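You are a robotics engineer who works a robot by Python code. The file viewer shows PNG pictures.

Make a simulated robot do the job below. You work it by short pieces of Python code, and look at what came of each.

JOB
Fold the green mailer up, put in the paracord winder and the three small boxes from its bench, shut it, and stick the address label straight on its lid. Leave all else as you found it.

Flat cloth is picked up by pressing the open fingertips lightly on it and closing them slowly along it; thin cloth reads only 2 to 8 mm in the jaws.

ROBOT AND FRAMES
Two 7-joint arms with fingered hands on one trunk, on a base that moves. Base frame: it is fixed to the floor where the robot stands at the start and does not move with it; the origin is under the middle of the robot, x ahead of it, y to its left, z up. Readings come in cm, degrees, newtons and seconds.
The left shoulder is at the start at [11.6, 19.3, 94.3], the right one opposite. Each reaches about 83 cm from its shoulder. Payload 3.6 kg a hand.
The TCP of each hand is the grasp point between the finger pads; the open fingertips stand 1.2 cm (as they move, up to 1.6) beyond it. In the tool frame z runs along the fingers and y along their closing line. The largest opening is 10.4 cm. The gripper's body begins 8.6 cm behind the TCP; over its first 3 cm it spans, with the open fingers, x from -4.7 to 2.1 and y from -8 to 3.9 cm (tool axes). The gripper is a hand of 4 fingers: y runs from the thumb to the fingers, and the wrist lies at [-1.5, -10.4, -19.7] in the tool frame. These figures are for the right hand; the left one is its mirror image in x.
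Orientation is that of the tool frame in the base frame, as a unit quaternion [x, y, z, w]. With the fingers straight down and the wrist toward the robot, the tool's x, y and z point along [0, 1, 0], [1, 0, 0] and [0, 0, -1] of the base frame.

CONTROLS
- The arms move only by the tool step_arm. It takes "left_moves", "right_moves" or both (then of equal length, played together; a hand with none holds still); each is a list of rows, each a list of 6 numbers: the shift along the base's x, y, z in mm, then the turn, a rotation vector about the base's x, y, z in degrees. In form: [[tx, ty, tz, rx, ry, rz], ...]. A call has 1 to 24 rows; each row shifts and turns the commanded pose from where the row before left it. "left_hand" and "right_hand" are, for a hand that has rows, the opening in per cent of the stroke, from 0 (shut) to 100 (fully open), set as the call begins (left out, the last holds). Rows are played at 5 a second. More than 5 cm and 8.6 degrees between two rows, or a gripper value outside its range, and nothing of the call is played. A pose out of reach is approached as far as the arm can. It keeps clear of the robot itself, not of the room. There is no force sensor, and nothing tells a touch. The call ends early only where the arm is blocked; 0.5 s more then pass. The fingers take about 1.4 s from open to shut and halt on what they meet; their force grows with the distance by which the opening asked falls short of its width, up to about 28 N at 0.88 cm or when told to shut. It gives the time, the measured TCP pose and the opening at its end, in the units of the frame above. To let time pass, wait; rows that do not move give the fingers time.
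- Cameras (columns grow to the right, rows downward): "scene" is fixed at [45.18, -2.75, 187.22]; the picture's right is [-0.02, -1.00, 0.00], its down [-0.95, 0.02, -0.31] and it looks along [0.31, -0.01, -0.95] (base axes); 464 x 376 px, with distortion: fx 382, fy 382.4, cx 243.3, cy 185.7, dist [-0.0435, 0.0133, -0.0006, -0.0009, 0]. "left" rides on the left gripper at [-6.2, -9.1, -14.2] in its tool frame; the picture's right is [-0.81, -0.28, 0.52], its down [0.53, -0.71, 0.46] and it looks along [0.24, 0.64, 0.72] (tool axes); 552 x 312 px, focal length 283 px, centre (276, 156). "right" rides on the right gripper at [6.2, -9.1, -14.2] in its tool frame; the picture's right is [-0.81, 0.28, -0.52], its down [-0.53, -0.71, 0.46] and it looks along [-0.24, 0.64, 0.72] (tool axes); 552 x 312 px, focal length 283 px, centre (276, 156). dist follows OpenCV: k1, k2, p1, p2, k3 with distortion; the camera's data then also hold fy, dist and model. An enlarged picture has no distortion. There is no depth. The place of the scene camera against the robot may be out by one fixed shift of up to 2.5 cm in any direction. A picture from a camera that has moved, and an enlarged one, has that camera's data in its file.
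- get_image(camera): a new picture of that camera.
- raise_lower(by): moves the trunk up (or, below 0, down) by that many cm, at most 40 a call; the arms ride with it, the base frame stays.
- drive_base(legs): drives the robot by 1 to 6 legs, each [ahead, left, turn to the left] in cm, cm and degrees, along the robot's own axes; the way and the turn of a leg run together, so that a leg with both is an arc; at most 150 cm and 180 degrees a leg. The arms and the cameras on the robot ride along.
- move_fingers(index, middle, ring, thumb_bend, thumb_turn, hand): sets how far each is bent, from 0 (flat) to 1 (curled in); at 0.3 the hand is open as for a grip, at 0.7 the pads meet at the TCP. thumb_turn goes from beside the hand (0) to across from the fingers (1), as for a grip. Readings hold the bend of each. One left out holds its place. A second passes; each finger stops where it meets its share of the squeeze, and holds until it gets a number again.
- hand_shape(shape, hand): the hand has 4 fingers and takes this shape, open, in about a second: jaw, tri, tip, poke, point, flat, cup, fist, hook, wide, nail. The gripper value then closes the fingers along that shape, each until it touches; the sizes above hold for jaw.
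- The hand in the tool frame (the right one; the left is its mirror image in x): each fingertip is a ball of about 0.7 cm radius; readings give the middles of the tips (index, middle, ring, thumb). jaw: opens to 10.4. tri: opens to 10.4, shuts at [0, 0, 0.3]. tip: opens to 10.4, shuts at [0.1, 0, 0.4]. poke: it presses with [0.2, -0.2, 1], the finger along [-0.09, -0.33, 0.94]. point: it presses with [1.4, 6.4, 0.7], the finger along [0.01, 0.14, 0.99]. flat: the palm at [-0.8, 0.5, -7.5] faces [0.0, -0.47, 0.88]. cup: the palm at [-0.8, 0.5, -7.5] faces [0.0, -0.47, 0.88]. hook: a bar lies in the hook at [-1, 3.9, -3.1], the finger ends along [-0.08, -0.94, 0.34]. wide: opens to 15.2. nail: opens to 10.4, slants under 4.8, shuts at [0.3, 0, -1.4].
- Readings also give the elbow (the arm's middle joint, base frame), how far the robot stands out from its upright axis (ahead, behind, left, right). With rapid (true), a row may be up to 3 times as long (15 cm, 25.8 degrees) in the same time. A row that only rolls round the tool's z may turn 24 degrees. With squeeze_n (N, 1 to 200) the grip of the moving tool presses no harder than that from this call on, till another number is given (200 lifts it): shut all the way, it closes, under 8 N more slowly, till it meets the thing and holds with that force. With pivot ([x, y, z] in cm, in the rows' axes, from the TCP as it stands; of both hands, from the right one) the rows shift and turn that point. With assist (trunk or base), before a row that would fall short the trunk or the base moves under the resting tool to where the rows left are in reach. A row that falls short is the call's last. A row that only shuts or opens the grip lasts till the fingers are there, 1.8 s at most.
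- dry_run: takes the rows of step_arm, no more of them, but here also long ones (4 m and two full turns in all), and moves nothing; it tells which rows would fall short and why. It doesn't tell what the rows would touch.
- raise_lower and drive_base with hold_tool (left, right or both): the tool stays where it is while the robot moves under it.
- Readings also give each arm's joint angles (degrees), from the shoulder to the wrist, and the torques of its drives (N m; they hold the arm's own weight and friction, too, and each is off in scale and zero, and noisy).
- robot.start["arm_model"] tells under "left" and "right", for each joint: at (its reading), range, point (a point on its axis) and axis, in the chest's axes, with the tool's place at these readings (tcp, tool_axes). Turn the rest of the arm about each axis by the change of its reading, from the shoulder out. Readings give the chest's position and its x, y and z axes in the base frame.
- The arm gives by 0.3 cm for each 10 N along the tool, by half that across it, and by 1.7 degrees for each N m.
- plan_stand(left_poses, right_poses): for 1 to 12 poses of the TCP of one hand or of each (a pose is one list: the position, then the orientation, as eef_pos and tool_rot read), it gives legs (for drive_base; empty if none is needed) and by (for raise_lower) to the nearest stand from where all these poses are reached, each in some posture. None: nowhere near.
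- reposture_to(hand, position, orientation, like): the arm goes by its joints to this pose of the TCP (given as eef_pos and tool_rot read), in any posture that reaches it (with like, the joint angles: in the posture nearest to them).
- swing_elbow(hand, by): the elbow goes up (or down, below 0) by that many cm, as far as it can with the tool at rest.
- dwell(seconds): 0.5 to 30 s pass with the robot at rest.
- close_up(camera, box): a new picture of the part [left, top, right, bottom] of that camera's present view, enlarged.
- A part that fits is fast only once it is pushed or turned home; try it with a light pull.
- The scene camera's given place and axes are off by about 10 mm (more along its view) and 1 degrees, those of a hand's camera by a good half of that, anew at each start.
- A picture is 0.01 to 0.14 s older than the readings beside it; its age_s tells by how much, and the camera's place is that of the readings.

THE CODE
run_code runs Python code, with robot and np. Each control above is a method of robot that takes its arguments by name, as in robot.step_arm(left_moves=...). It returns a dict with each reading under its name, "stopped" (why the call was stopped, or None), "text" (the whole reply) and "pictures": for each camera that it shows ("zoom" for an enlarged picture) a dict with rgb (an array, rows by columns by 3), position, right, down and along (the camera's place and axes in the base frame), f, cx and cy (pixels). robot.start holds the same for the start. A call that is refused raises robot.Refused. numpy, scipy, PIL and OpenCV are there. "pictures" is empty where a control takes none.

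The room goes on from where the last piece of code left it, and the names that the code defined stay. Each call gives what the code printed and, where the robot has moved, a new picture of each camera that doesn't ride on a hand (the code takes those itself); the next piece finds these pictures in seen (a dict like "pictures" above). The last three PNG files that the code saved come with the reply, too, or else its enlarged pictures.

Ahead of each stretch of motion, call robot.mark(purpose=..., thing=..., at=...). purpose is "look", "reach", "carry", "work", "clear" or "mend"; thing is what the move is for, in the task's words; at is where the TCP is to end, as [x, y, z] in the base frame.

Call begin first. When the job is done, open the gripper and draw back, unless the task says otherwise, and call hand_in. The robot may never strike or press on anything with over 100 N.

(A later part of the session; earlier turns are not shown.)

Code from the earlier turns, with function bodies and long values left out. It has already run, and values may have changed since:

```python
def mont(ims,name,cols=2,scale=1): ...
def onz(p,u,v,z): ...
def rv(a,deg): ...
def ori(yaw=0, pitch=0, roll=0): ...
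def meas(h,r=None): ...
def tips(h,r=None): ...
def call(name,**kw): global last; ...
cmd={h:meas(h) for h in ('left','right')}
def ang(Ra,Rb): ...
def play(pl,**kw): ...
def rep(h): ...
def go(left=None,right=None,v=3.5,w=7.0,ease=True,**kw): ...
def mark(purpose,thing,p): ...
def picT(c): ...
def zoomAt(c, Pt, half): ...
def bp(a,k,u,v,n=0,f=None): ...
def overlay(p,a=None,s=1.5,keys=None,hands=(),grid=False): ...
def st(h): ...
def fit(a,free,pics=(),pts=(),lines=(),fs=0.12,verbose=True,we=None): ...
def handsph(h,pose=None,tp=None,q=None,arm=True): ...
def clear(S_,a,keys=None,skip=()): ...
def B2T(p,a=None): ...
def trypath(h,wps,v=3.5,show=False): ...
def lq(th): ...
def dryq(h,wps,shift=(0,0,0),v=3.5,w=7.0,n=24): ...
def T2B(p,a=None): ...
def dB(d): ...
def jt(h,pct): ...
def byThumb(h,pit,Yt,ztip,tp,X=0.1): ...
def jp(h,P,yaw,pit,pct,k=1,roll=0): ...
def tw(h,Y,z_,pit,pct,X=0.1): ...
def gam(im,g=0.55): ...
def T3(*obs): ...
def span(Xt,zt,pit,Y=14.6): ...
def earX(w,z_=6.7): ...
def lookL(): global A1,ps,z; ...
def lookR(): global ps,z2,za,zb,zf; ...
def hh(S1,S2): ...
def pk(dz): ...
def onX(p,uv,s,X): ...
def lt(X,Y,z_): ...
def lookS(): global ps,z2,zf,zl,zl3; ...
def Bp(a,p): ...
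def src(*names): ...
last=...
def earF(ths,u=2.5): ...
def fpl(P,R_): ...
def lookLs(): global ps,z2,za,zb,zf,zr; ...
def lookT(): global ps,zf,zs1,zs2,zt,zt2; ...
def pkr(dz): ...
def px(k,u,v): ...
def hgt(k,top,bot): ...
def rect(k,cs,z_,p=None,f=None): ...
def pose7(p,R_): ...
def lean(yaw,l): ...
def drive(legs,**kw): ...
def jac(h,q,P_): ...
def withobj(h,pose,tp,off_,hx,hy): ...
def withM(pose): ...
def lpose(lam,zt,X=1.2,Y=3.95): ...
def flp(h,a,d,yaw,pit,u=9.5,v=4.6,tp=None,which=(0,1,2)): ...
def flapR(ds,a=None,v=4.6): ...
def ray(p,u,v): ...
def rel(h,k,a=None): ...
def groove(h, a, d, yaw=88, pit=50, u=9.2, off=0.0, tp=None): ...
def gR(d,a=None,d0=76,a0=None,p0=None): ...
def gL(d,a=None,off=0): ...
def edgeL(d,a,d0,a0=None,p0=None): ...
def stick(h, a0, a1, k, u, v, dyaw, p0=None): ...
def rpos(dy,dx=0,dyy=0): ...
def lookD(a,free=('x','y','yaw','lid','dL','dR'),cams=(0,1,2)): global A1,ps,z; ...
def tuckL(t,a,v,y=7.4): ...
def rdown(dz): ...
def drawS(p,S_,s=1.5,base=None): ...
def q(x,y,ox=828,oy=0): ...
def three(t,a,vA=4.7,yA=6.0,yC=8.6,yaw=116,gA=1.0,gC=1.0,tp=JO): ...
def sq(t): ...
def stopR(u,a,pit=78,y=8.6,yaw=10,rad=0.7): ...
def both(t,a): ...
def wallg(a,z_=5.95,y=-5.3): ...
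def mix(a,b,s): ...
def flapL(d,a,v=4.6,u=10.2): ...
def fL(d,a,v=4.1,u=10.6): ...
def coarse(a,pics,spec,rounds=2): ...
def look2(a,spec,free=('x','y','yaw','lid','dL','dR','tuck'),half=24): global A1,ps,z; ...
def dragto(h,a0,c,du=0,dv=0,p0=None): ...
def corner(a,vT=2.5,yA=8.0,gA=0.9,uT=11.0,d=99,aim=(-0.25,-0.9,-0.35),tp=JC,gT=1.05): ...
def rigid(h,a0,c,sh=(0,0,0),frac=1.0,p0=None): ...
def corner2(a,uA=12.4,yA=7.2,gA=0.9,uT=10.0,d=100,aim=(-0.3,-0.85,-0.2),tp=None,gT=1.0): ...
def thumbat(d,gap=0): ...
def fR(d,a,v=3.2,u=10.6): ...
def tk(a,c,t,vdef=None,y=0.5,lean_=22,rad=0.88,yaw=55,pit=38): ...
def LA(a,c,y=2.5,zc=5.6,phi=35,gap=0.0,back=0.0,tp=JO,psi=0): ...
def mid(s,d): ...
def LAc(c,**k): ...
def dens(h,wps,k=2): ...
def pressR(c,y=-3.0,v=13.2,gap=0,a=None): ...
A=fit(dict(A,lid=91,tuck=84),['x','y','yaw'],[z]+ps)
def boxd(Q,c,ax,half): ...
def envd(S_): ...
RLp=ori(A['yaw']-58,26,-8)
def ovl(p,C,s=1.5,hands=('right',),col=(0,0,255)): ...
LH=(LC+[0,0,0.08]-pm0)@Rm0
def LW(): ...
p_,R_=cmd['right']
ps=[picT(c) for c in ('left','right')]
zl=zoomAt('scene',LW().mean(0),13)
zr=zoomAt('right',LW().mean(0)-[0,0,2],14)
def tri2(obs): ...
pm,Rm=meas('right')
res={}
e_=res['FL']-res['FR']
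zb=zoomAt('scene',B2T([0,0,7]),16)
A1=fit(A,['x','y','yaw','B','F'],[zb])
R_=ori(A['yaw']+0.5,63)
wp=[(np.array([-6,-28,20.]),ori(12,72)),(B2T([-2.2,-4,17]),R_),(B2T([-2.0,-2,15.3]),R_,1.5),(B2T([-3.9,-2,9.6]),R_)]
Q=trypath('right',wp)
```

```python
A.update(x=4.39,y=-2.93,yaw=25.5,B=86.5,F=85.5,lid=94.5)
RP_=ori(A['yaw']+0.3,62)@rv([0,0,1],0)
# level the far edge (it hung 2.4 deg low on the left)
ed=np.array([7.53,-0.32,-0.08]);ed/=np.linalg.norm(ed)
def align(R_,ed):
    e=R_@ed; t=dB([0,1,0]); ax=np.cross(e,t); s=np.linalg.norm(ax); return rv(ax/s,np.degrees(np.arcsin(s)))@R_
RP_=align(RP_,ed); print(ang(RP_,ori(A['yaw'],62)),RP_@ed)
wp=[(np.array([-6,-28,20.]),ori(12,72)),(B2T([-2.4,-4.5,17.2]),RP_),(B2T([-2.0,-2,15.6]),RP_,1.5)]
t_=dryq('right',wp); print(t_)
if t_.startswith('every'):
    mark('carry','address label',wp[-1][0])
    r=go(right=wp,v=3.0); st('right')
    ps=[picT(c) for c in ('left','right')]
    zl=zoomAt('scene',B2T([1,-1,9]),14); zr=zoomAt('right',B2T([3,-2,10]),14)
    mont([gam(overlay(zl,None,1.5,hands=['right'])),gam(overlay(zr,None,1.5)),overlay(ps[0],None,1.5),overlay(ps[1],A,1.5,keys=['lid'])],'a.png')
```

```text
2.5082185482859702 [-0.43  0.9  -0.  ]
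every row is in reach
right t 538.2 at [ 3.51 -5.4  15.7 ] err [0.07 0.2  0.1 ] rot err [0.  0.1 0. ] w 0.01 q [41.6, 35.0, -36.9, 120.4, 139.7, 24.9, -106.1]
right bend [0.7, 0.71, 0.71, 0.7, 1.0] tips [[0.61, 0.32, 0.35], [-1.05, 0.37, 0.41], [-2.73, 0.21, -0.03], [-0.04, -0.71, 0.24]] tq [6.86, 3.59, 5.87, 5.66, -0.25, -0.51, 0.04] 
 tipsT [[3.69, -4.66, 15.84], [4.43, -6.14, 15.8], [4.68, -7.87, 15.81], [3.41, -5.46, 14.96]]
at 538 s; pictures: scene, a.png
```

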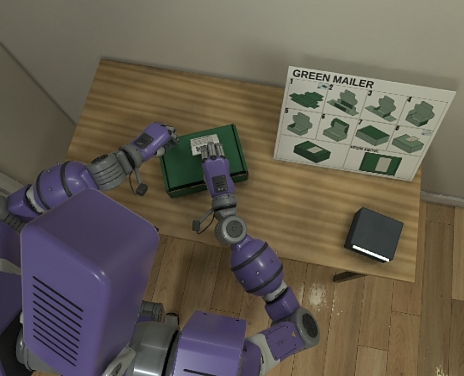

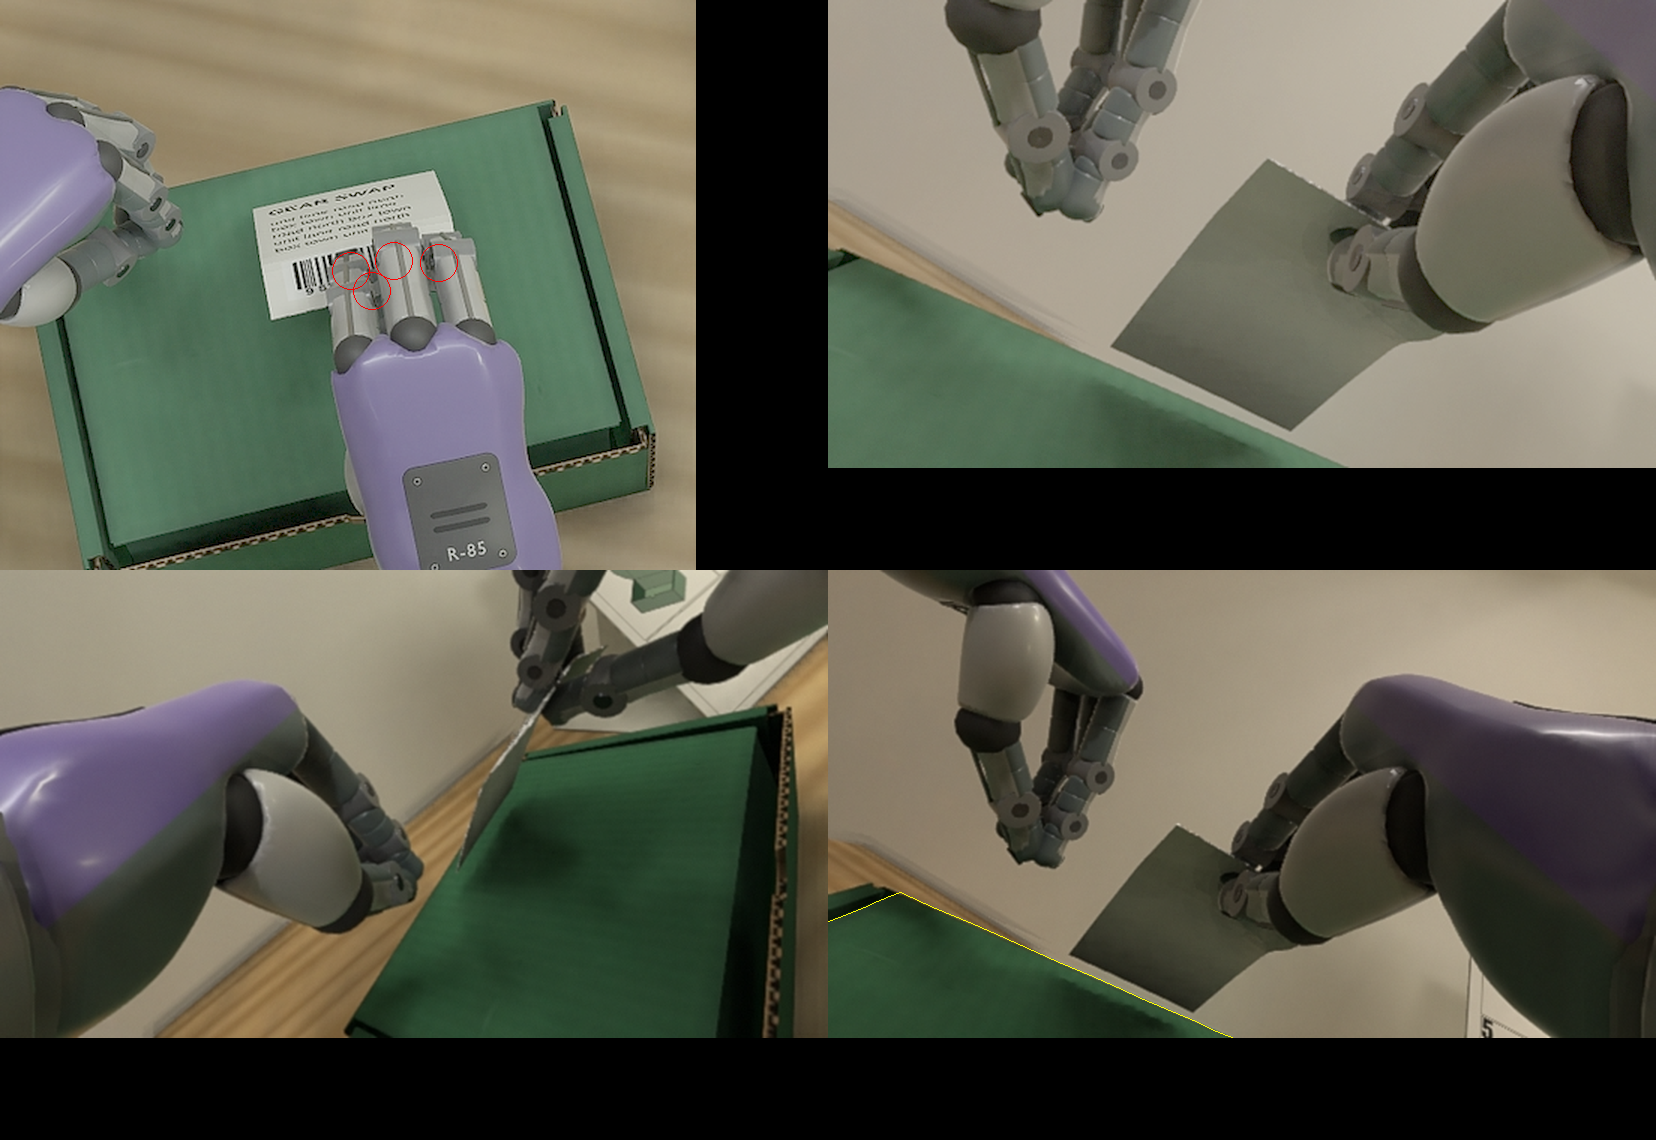

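```python
pm,Rm=meas('right'); res={}
for k,s_,r_,l_ in (('FL',(252,208),(1111,346),(458,868)),('FR',(435,171),(1291,431),None),('NL',(272,319),(1269,159),None)):
    obs=[(zl,q(*s_,0,0)),(zr,q(*r_))]
    X,e=tri2(obs); res[k]=X; print(k,'box',T2B(X),round(e,2),'tool',(X-pm)@Rm)
    if l_: print(T2B(tri2(obs+[(ps[0],q(*l_,0,570))])[0]))
e_=T2B(res['FL'])-T2B(res['FR']); print('edge',e_,'yaw err',np.degrees(np.arctan2(-e_[0],e_[1])),'roll',np.degrees(np.arctan2(e_[2],e_[1])))
print('tcp',T2B(pm),'lid z',T2B(bp(A,'lid',0,0)),T2B(bp(A,'lid',0,14.5)))
for uv in ((552,102),(200,183),(112,546),(618,428)): print(T2B(onz(zl,*q(*uv,0,0),7.25)))
```

```text
FL box [5.62 2.03 8.43] 0.1 tool [ 3.85 -3.06  9.98]
[5.41 1.94 8.62]
FR box [ 5.44 -5.6   8.32] 0.05 tool [-3.79 -2.92  9.95]
NL box [-2.7   1.96 16.13] 0.07 tool [ 3.79 -0.18 -0.98]
edge [0.18 7.63 0.11] yaw err -1.361981540906642 roll 0.8206896209441048
tcp [-1.86 -1.85 15.7 ] lid z [7.91 0.   7.23] [-6.59  0.    6.97]
[  7.87 -11.1    7.25]
[7.86 4.04 7.25]
[-6.86 10.6   7.25]
[ -6.97 -10.23   7.25]
at 538 s; pictures: none, as the robot has not moved
```

```python
R2=rv([0,0,1],1.2)@rv(dB([1,0,0]),-0.5)@cmd['right'][1]
er=np.array([0.15,0.15,0.1])
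pts_=[(-1.15,15.1),(-1.2,14.6),(-2.35,13.0),(-3.12,11.5),(-3.52,10.4),(-3.68,9.8)]
wp=[(B2T(np.array([x,-2.05,z_])-er),R2,0.7) for x,z_ in pts_]
t_=dryq('right',wp); print(t_)
if t_.startswith('every'):
    mark('carry','address label',wp[-1][0])
    r=go(right=wp); st('right')
    def lk():
        global ps,zl,zr
        ps=[picT(c) for c in ('left','right')]
        zl=zoomAt('scene',B2T([0,-1,7]),15); zr=zoomAt('right',B2T([1,-2,8]),14)
        mont([gam(overlay(zl,None,1.5)),gam(overlay(zr,None,1.5)),overlay(ps[0],None,1.5),overlay(ps[1],A,1.5,keys=['lid'])],'a.png')
    lk()
```

```text
every row is in reach
right t 540.7 at [ 1.83 -6.53  9.73] err [-0.05  0.04  0.03] rot err [-0.2  0.2 -0.1] w 0.01 q [28.1, 26.5, -25.4, 114.6, 127.4, 8.5, -103.6]
right bend [0.7, 0.71, 0.71, 0.7, 1.0] tips [[0.61, 0.32, 0.35], [-1.05, 0.37, 0.41], [-2.73, 0.21, -0.03], [-0.04, -0.71, 0.24]] tq [5.18, 2.61, 4.57, 6.53, -0.06, -0.63, 0.1] 
 tipsT [[1.99, -5.79, 9.86], [2.76, -7.26, 9.84], [3.04, -8.98, 9.87], [1.72, -6.6, 8.99]]
at 541 s; pictures: scene, a.png
```

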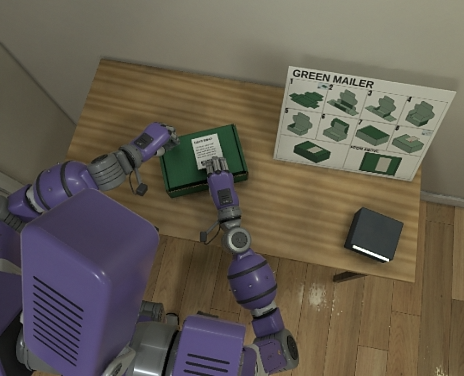

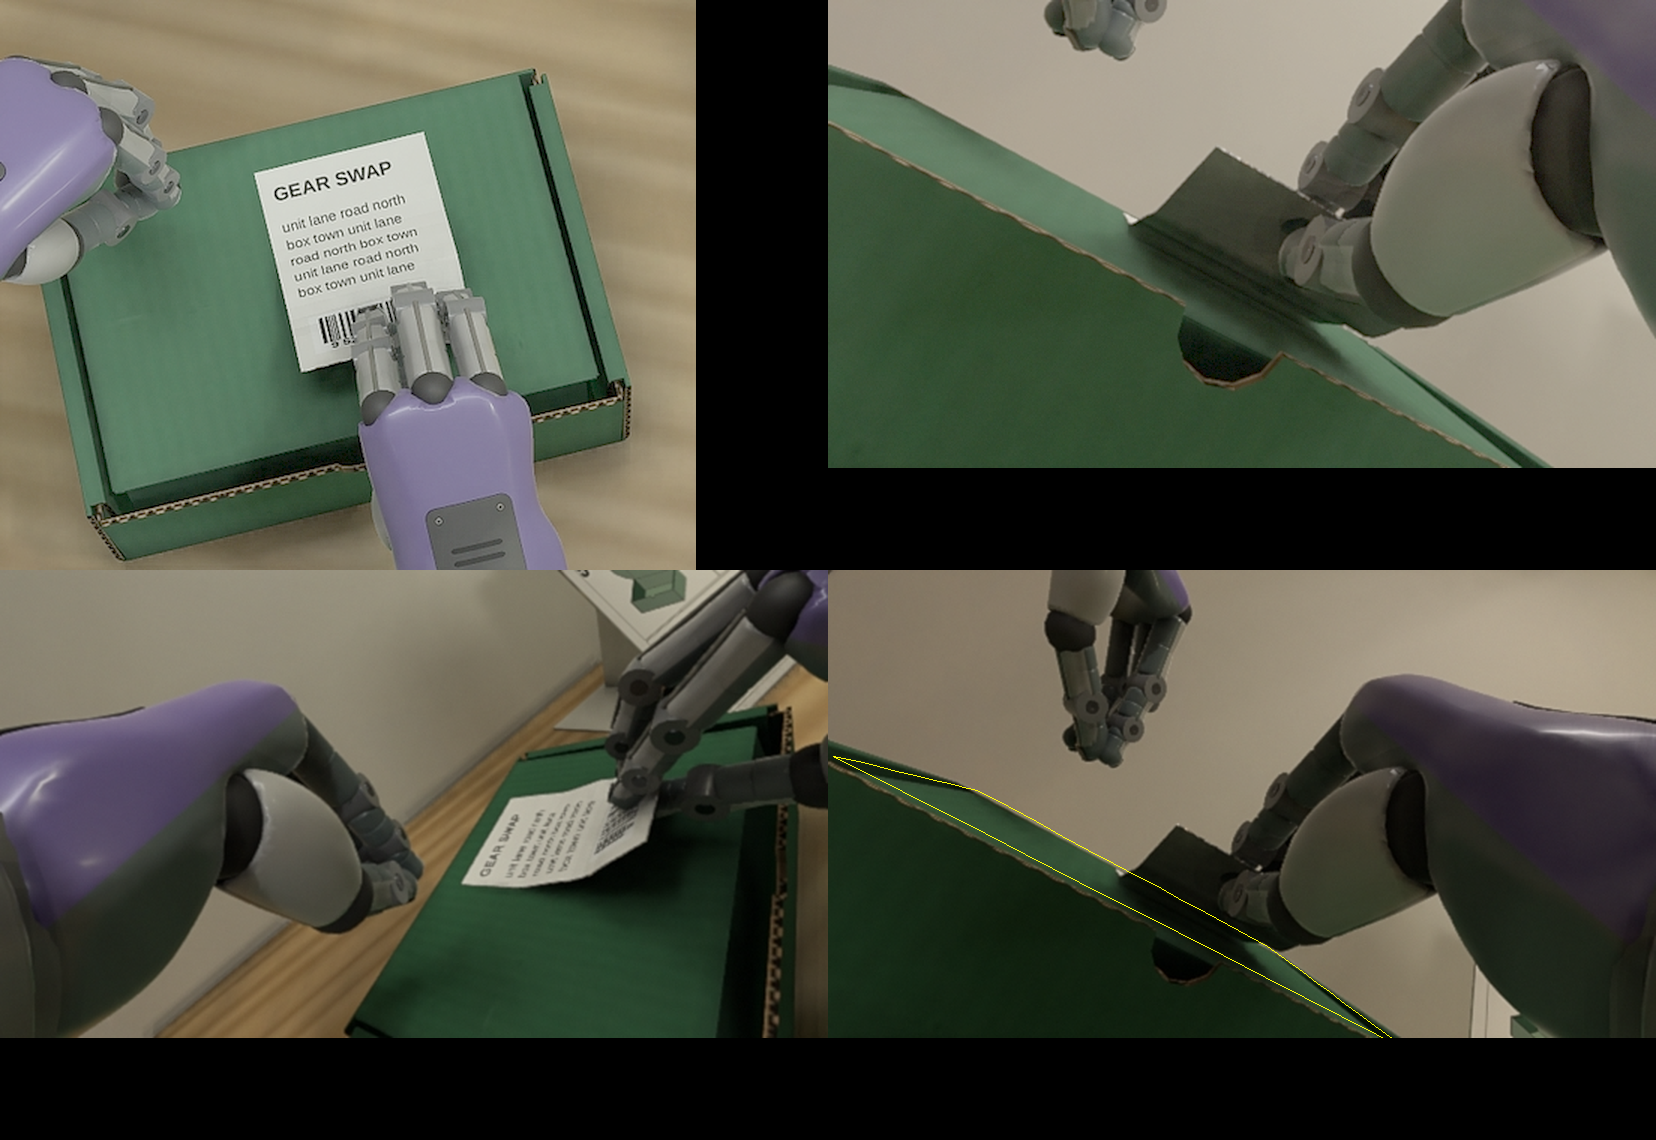

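```python
c1,c2=[T2B(onz(zl,*q(*uv,0,0),7.35)) for uv in ((254,173),(424,132))]; print(c1,c2,np.degrees(np.arctan2(-(c1-c2)[0],(c1-c2)[1])))
tpL=np.array(last['left_fingertips'])
def lidz(x): return np.interp(x,[-6.6,7.9],[7.1,7.37])
def onlid(h,x,y,R_,dz=0,tp=None):
    # middle fingertip over (x,y) of the box; dz=0: lowest tip just touches the lid
    T_=np.array(tp if tp is not None else last[h+'_fingertips'])@R_.T
    p=B2T([x,y,0])-T_[1]; p[2]=lidz(x)+0.7+dz-T_[:,2].min(); return p,R_
pP,_=onlid('left',4.6,-1.6,RLp)
print([T2B(x).round(1).tolist() for x in pP+tpL@RLp.T])
def hd(pl_,pr_,tl=None,tr=None):
    SL=handsph('left',pl_,tl,arm=False);SR=handsph('right',pr_,tr,arm=False)
    return min((round(np.linalg.norm(a_[0]-b_[0])-a_[1]-b_[1],1),a_[2],b_[2]) for a_ in SL for b_ in SR)
wl=[(pP+dB([0,1.0,2.2]),RLp,2.0),(pP+[0,0,0.5],RLp,1.0),(pP-[0,0,0.15],RLp,0.4)]
print([hd(w_[:2],meas('right')) for w_ in wl],dryq('left',wl),meas('left')[0]-cmd['left'][0])
```

```text
[6.02 1.87 7.35] [ 6.1  -5.77  7.35] 0.6516010344530749
[[3.7, -2.6, 8.2], [4.6, -1.6, 8.0], [6.0, -0.5, 8.1], [3.6, -1.8, 8.1]]
[(np.float64(4.7), 'thumb', 'f0'), (np.float64(3.6), 'thumb', 'f0'), (np.float64(3.4), 'thumb', 'f0')] every row is in reach [ 0.11  0.06 -0.24]
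at 541 s; pictures: scene
```

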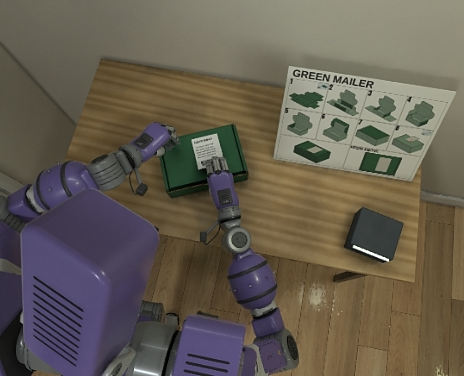

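```python
pP,_=onlid('left',4.3,-1.7,RLp)
wl=[(pP+dB([0,1.0,2.4]),RLp,2.0),(pP+[0,0,0.6],RLp,1.0),(pP-[0,0,0.15],RLp,0.4)]
mark('work','address label',wl[-1][0])
r=go(left=wl); st('left'); lk()
```

```text
left t 542.7 at [ 8.33 -3.28  8.57] err [0.01 0.1  0.46] rot err [-0.5 -0.2 -0.1] w 0.01 q [76.9, 26.0, -62.1, 101.4, 13.8, -51.1, 49.6]
left bend [0.7, 0.71, 0.71, 0.73, 1.0] tips [[-0.38, 0.49, 0.37], [1.0, 0.18, 0.31], [2.82, 0.31, 0.11], [0.12, -0.24, 0.09]] tq [7.33, 0.21, 5.15, 2.25, 0.19, -0.17, -0.03] 
 tipsT [[8.7, -3.88, 8.48], [9.02, -2.52, 8.31], [9.84, -0.88, 8.42], [8.21, -3.1, 8.38]]
at 543 s; pictures: scene, a.png
```

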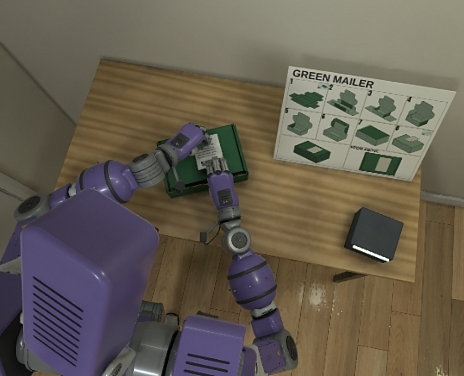

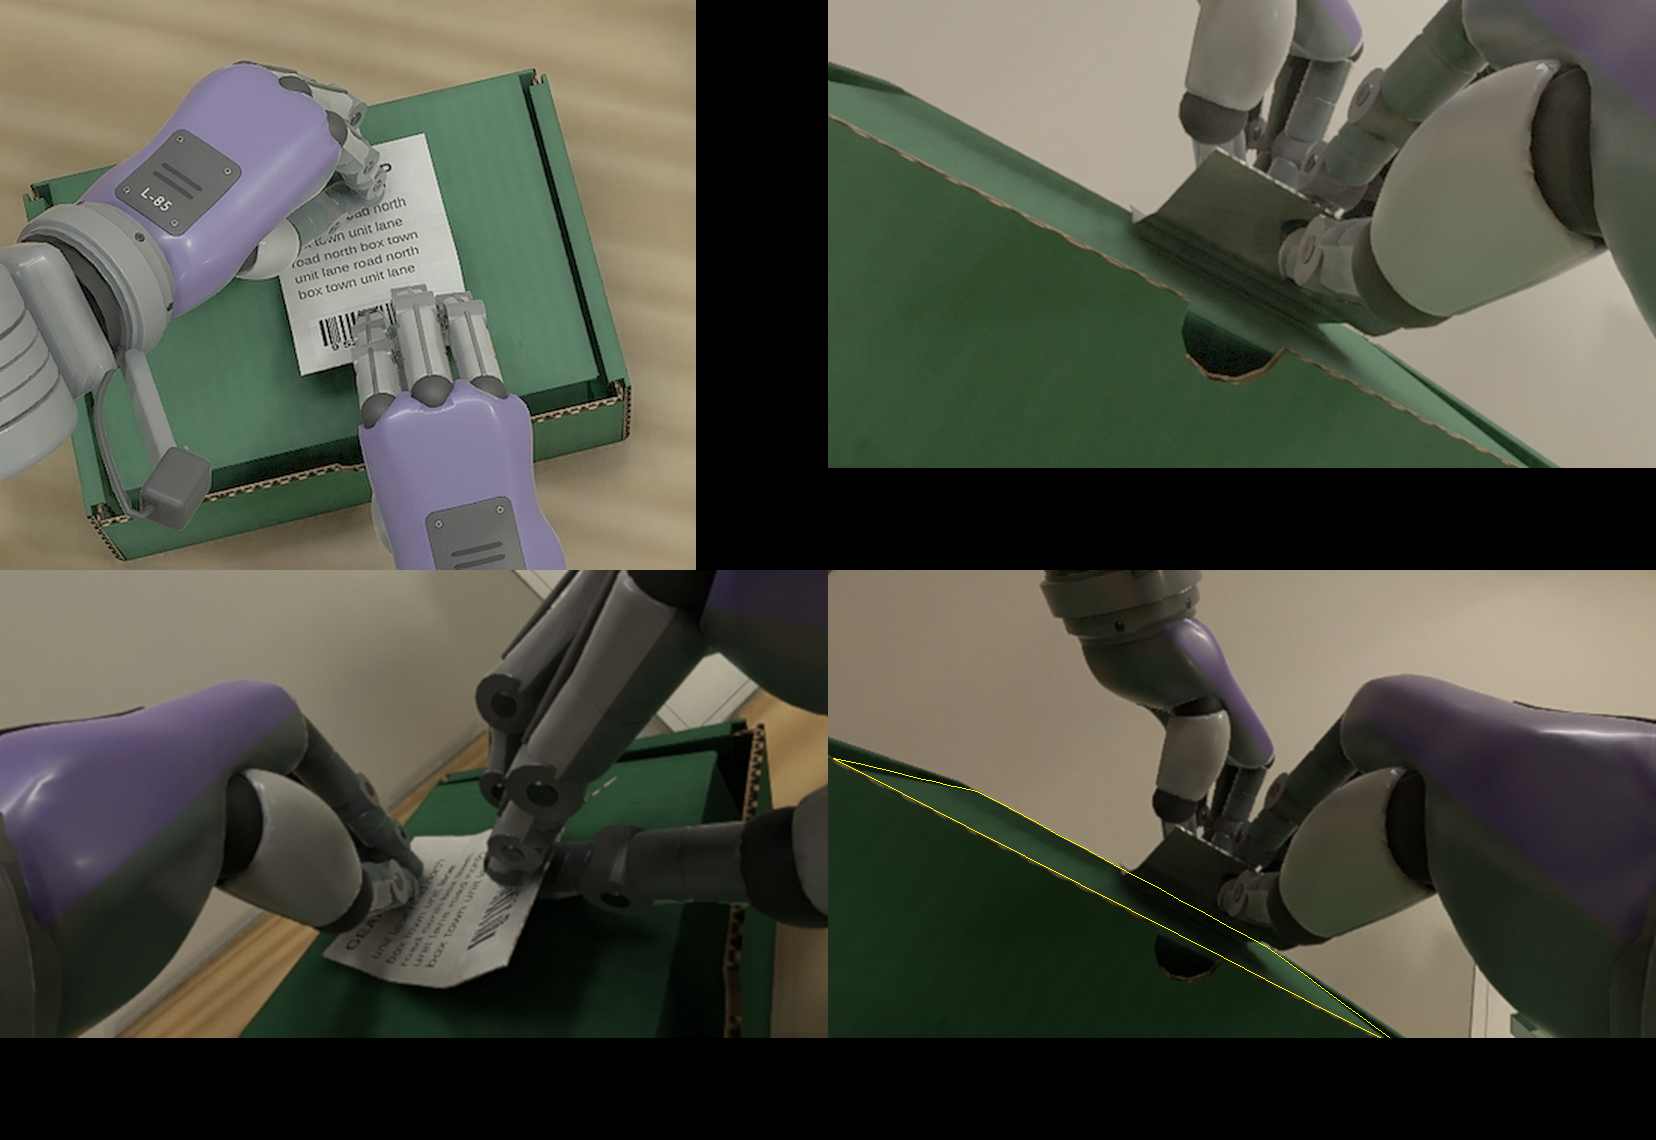

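```python
p_,R_=cmd['right']
poses=[(p_+[0,0,0.1],R_),(p_+[0,0,0.25],R_),(p_+dB([-0.1,0,0.35]),R_),(p_+dB([-0.7,0,0.4]),R_),(p_+dB([-1.6,0,0.55]),R_),(p_+dB([-2.6,0,0.8]),R_),(p_+dB([-3.4,0,1.3]),R_),(p_+dB([-3.8,0,1.8]),R_)]
print([envd(handsph('right',x,jt('right',10),arm=False))[0] for x in poses])
mark('clear','address label',poses[-1][0])
r=play({'right':poses},right_hand=10); st('right'); lk()
```

```text
[(0.3, 'box', 'thumb'), (0.4, 'box', 'thumb'), (0.5, 'box', 'thumb'), (0.6, 'box', 'thumb'), (0.7, 'box', 'thumb'), (1.0, 'box', 'thumb'), (1.6, 'box', 'thumb'), (2.1, 'box', 'thumb')]
right t 545.5 at [-1.46 -8.17 11.6 ] err [0.09 0.03 0.1 ] rot err [-0.1  0.2  0. ] w 1.19 q [23.0, 32.8, -24.2, 123.2, 128.4, 12.1, -101.8]
right bend [0.66, 0.66, 0.66, 0.65, 1.0] tips [[0.58, 1.24, 0.38], [-1.19, 1.15, 0.42], [-2.7, 1.29, -0.03], [-0.03, -1.47, 0.21]] tq [4.38, 4.73, 4.35, 6.34, 0.02, -0.32, 0.06] 
 tipsT [[-0.86, -7.27, 12.53], [-0.12, -8.88, 12.39], [0.23, -10.39, 12.68], [-1.92, -8.38, 10.21]]
at 546 s; pictures: scene, a.png
```

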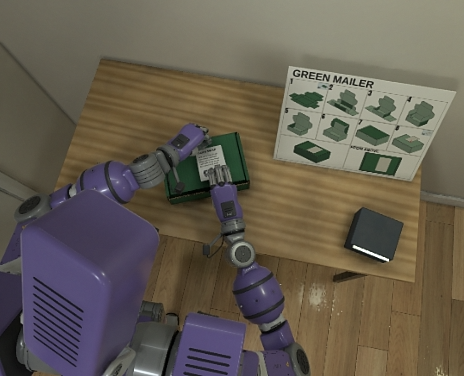

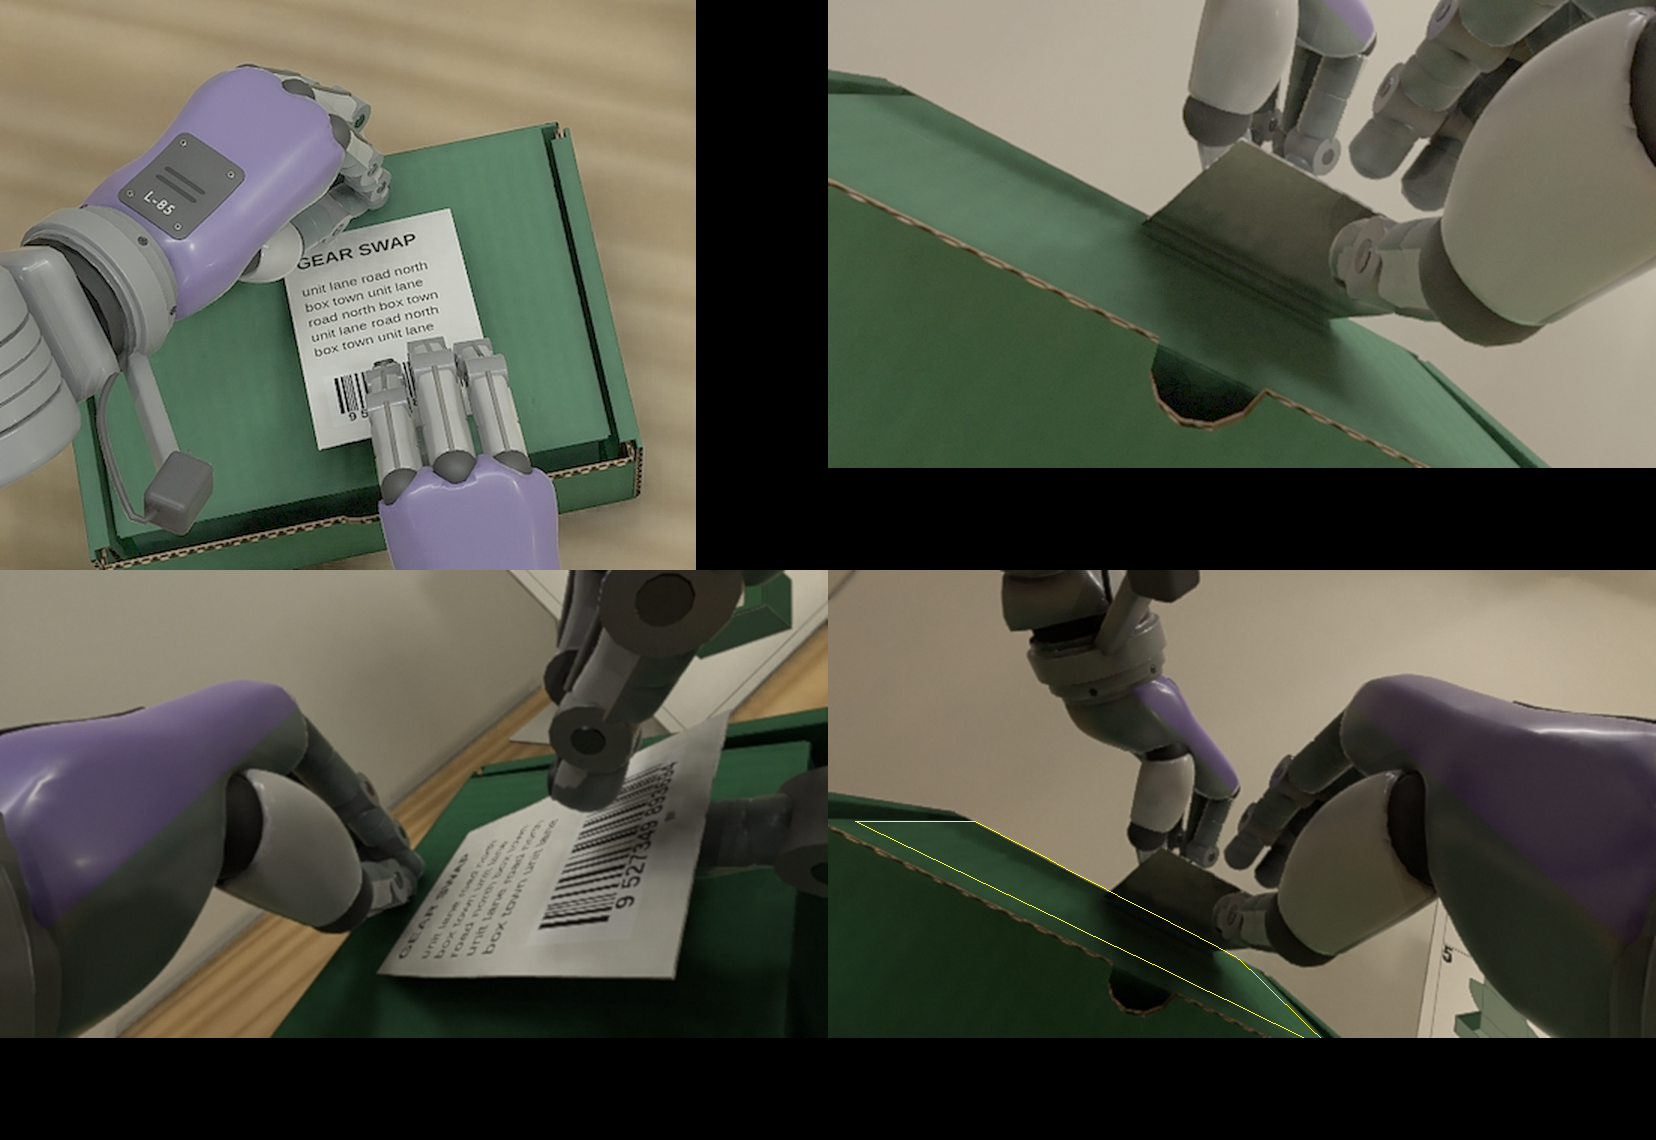

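```python
a=dict(A); a['x'],a['y']=(np.array([A['x'],A['y'],0])+dB([-2.4,0,0]))[:2]
pts=[(zl,q(556,123,0,0),'B',-11.1,7.2),(zl,q(609,438,0,0),'lid',-10.5,14.5),(zl,q(120,536,0,0),'lid',10.5,14.5)]
a=fit(a,['x','y','yaw'],[],pts,fs=0.3)
A1=fit(a,['x','y','yaw'],[zl])
Aold=dict(A); A.update(x=A1['x'],y=A1['y'],yaw=A1['yaw'])
res={}
for k,obs in (('FL',[(ps[0],q(377,974,0,570))]),('FR',[(ps[0],q(469,833,0,570)),(zl,q(451,208,0,0))]),('NL',[(ps[0],q(674,979,0,570)),(zl,q(319,449,0,0)),(zr,q(1243,140))])):
    if len(obs)>1: X,e=tri2(obs)
    else: X,e=onz(obs[0][0],*obs[0][1],7.35),0
    res[k]=X; print(k,T2B(X),round(e,2),'tool',(X-meas('right')[0])@meas('right')[1])
print([T2B(x).round(2).tolist() for x in tips('left')],[T2B(x).round(2).tolist() for x in tips('right')])
r=call('dwell',seconds=0.5) if False else None
st('left');rep('left')
z1=zoomAt('left',tips('right')[3],5); z2=zoomAt('right',tips('right')[3],5); z3=zoomAt('left',B2T([4,-2,7.3]),6)
mont([overlay(zl,A,1.5,keys=['lid','F','sR','sL']),gam(overlay(z1,None,1.5)),gam(overlay(z2,None,1.5)),gam(overlay(z3,None,1.5))],'a.png')
```

```text
{'x': 2.2, 'y': -4.01, 'yaw': 23.26} median res 0.047 n 6
{'x': 2.3, 'y': -4.05, 'yaw': 23.36} median res 0.025 n 300
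FL [4.55 1.79 7.35] 0 tool [ 3.69  0.79 10.65]
FR [ 4.82 -5.83  7.39] 0.04 tool [-3.93  1.01 10.58]
NL [-6.18  1.48 11.11] 0.11 tool [ 3.79 -0.98 -0.59]
[[5.83, -2.69, 8.19], [6.67, -1.56, 8.02], [8.07, -0.38, 8.13], [5.77, -1.89, 8.21]] [[-4.18, -1.71, 12.53], [-4.14, -3.47, 12.39], [-4.42, -5.0, 12.68], [-5.6, -2.3, 10.21]]
left bend [0.7, 0.71, 0.71, 0.74, 1.0] tips [[-0.38, 0.49, 0.37], [1.0, 0.18, 0.31], [2.82, 0.31, 0.11], [0.1, -0.06, 0.04]] tq [7.6, 2.56, 5.51, 1.2, 0.04, -0.86, -0.1] 
 tipsT [[8.72, -4.21, 8.19], [9.04, -2.84, 8.02], [9.86, -1.2, 8.13], [8.36, -3.5, 8.21]]
left t 545.5 at [ 8.35 -3.6   8.28] err [ 0.04 -0.22  0.17] rot err [-0.6 -0.3 -0.2] w 0.01 q [76.8, 25.9, -62.2, 101.4, 13.6, -51.1, 49.6]
at 546 s; pictures: a.png
```

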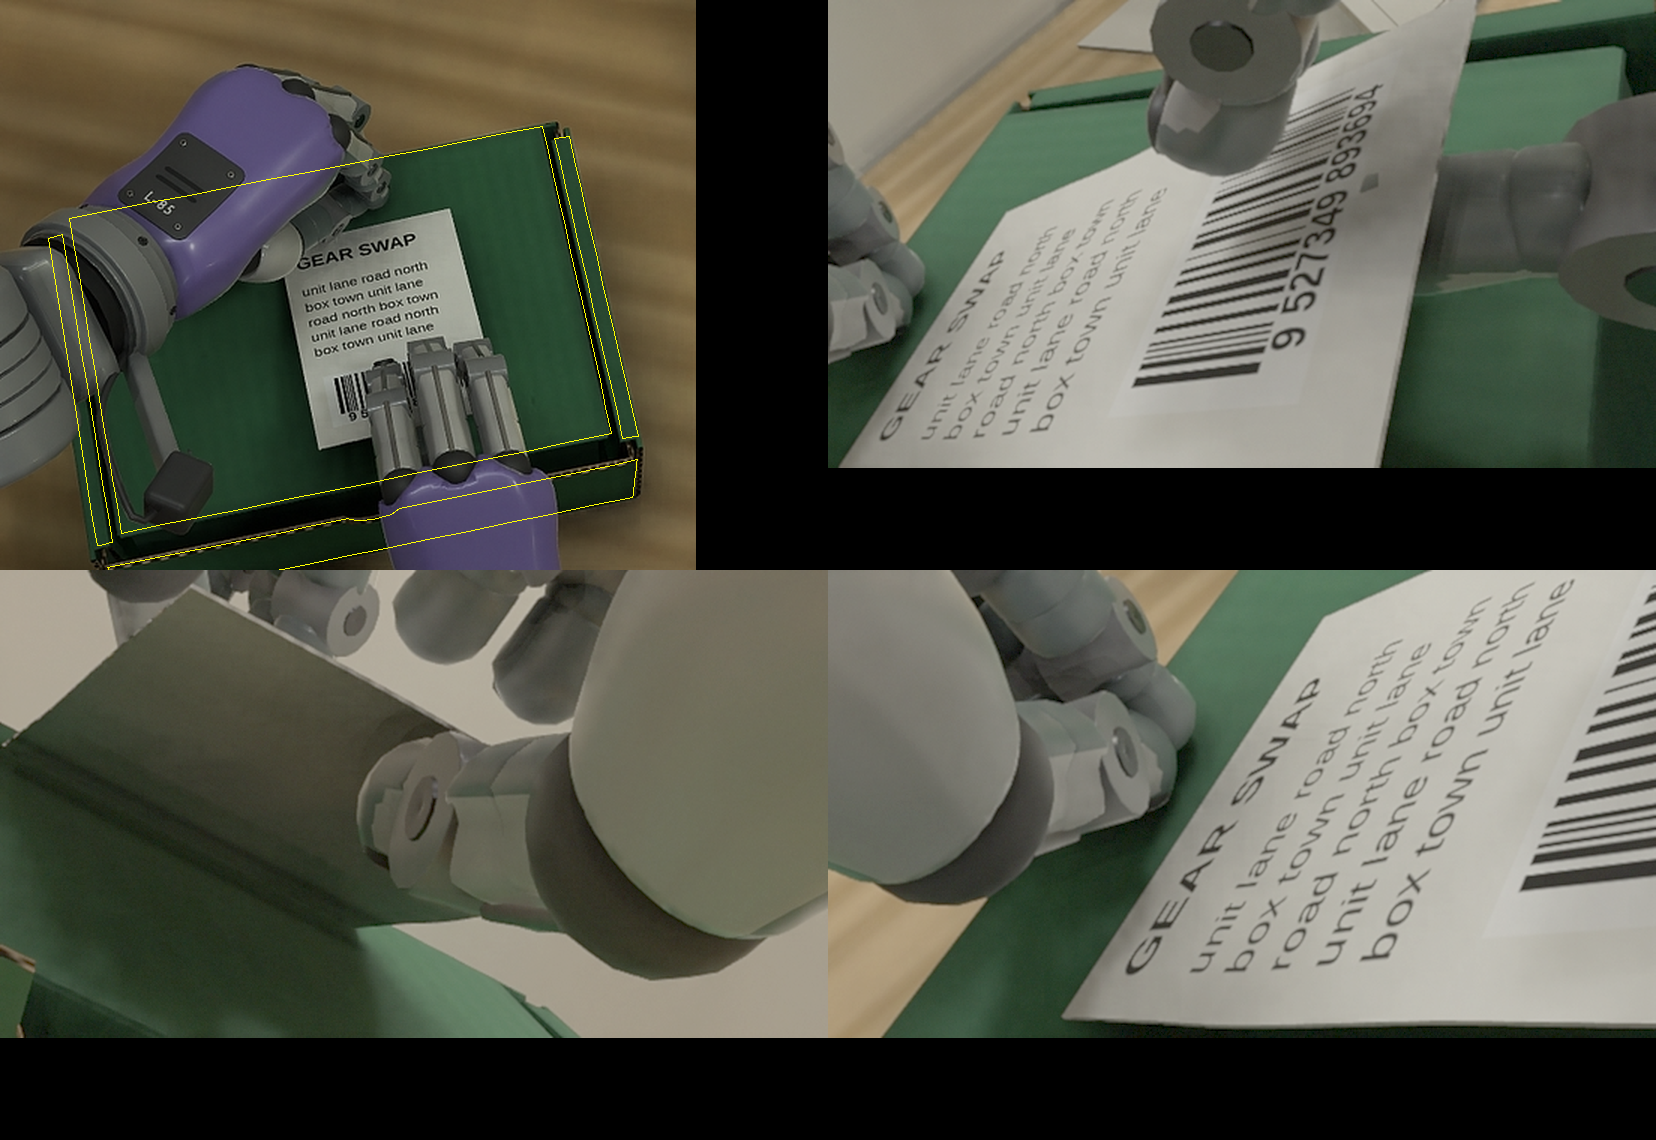

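```python
pL,RL=cmd['left']
mark('mend','address label',cmd['right'][0])
r=call('step_arm',right_moves=[[0]*6],right_hand=0); st('right')
e_=T2B(res['FL'])-T2B(res['FR']); ye=np.degrees(np.arctan2(-e_[0],e_[1])); print('yaw err',ye)
R2=rv([0,0,1],-2.3)@cmd['right'][1]
RLp=ori(A['yaw']-58,26,-8); hovL=onlid('left',4.0,0.5,RLp,dz=2.6)
poses={'left':dens('left',[(pL+[0,0,0.8],RL),(pL+[0,0,2.0],RL),hovL,hovL]),
       'right':dens('right',[cmd['right'],(B2T([-4.5,-2.2,11.5]),R2),(B2T([-3.6,-2.1,10.7]),R2),(B2T([-3.55,-2.05,9.8]),R2)])}
mark('mend','address label',poses['right'][-1][0])
r=play(poses); st('right'); lk()
```

```text
right bend [0.71, 0.71, 0.71, 0.67, 1.0] tips [[0.64, 0.35, 0.3], [-0.98, 0.4, 0.3], [-2.8, 0.05, 0.06], [0.12, -0.84, 0.12]] tq [4.17, 4.13, 4.65, 6.44, -0.05, -0.42, 0.06] 
 tipsT [[-1.32, -7.4, 11.79], [-0.61, -8.85, 11.8], [-0.18, -10.66, 11.56], [-1.76, -8.15, 10.82]]
yaw err 1.9975483392112718
left t 549.0 at [ 5.03 -2.65 10.81] err [-0.03  0.09 -0.05] rot err [-0.1  0.1  0.4] w 0.01 q [77.1, 30.2, -62.2, 111.2, 15.8, -56.2, 50.6]
right t 549.0 at [ 0.08 -7.23  9.88] err [0.22 0.1  0.08] rot err [-0.2  0.3  0.2] w 0.26 q [23.6, 26.7, -24.2, 118.5, 123.6, 10.7, -101.9]
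right bend [0.71, 0.71, 0.72, 0.67, 1.0] tips [[0.47, 0.34, 0.3], [-0.98, 0.4, 0.3], [-2.76, -0.01, 0.11], [0.01, -0.79, 0.05]] tq [4.12, 2.49, 4.03, 6.67, -0.08, -0.68, 0.12] 
 tipsT [[0.29, -6.64, 10.05], [0.88, -7.96, 10.07], [1.24, -9.74, 9.75], [-0.24, -7.34, 9.16]]
at 549 s; pictures: scene, a.png
```

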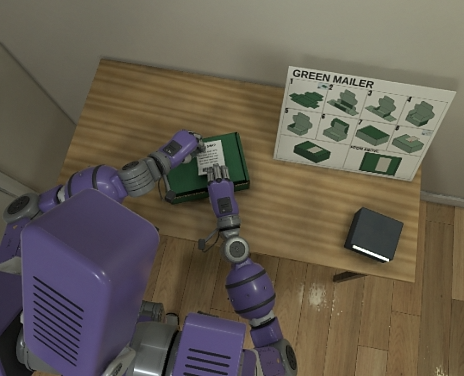

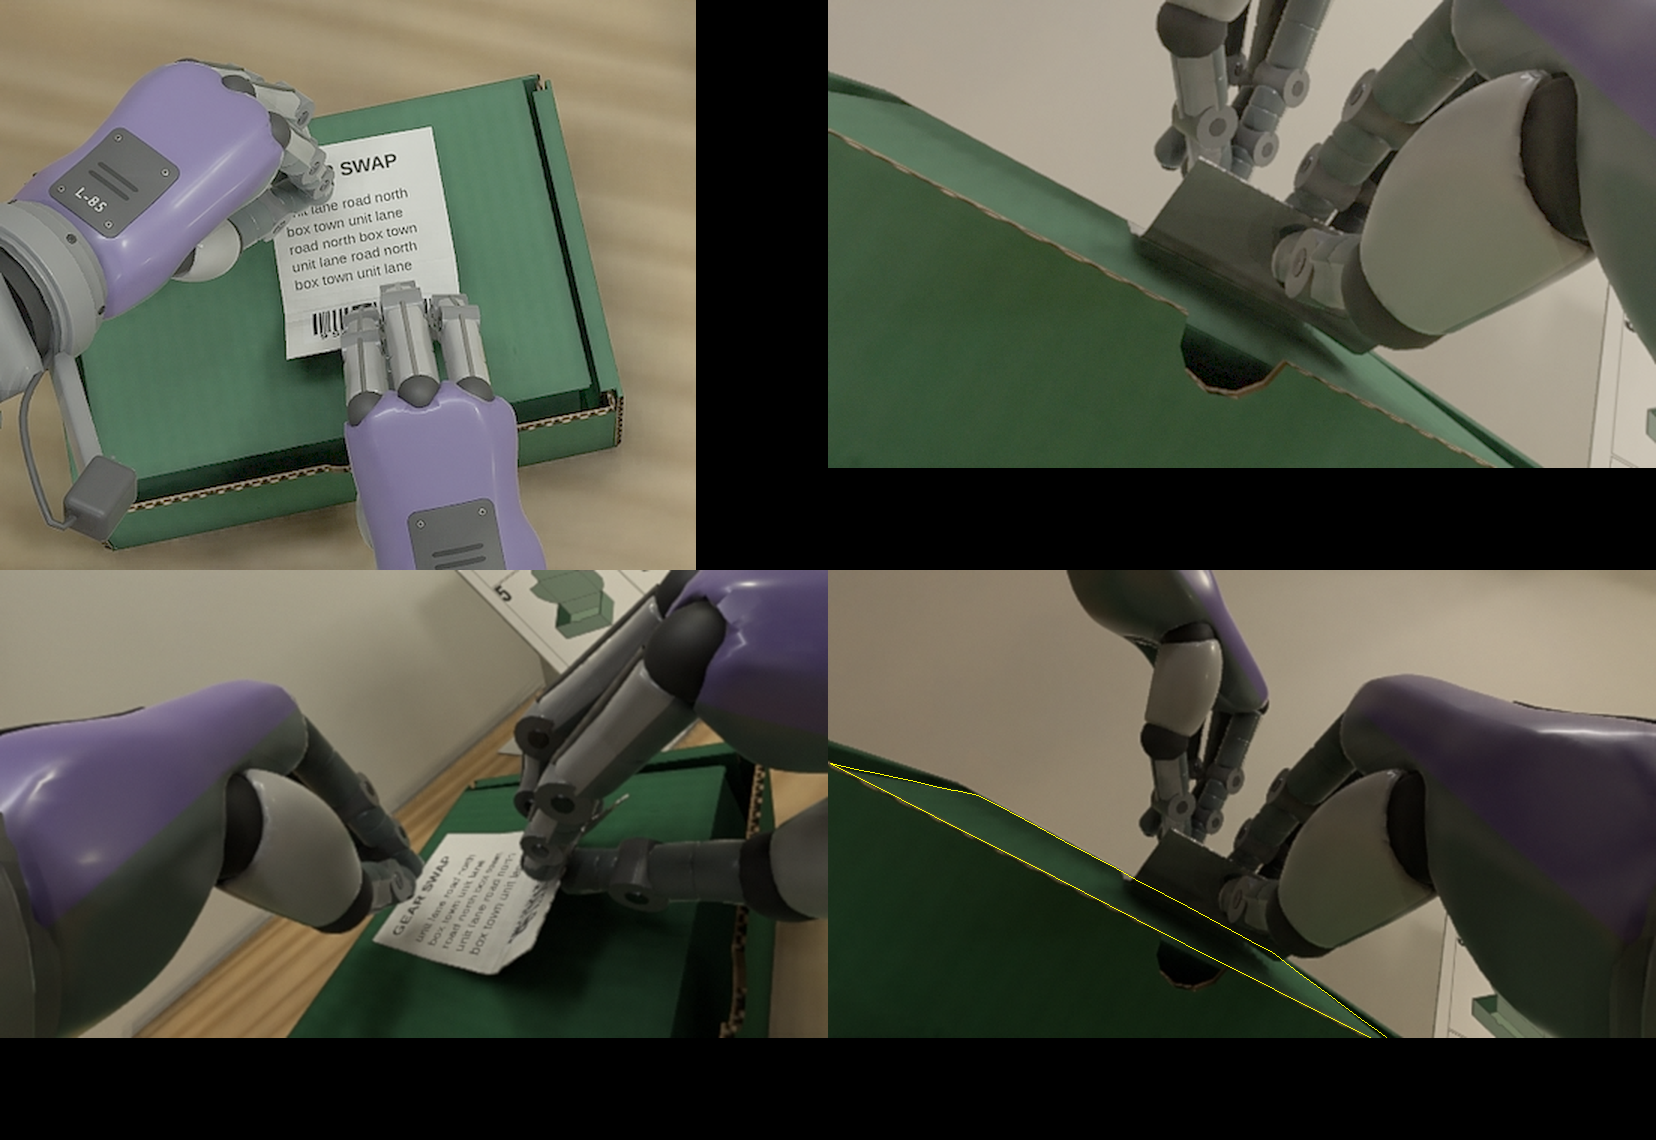

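```python
A1=fit(A,['x','y','yaw'],[zl])
z3=zoomAt('left',B2T([2,-2,7.5]),9); z4=zoomAt('scene',B2T([2,-3,7.5]),9)
mont([gam(overlay(z4,None,1.5)),gam(overlay(z3,None,1.5))],'a.png')
for uv in ((432,126),(333,145),(457,280),(276,265)): print(T2B(onz(zl,*q(*uv,0,0),7.5)))
for uv in ((536,76),(318,117),(590,388),(137,477)): print(T2B(onz(zl,*q(*uv,0,0),7.25)))
```

```text
{'x': 2.29, 'y': -4.07, 'yaw': 23.51} median res 0.017 n 300
[ 6.37 -6.05  7.5 ]
[ 6.39 -1.63  7.5 ]
[-0.96 -5.72  7.5 ]
[1.36 1.79 7.5 ]
[  7.9  -11.03   7.25]
[ 7.97 -1.21  7.25]
[ -6.88 -10.32   7.25]
[-6.75  9.19  7.25]
at 549 s; pictures: a.png
```

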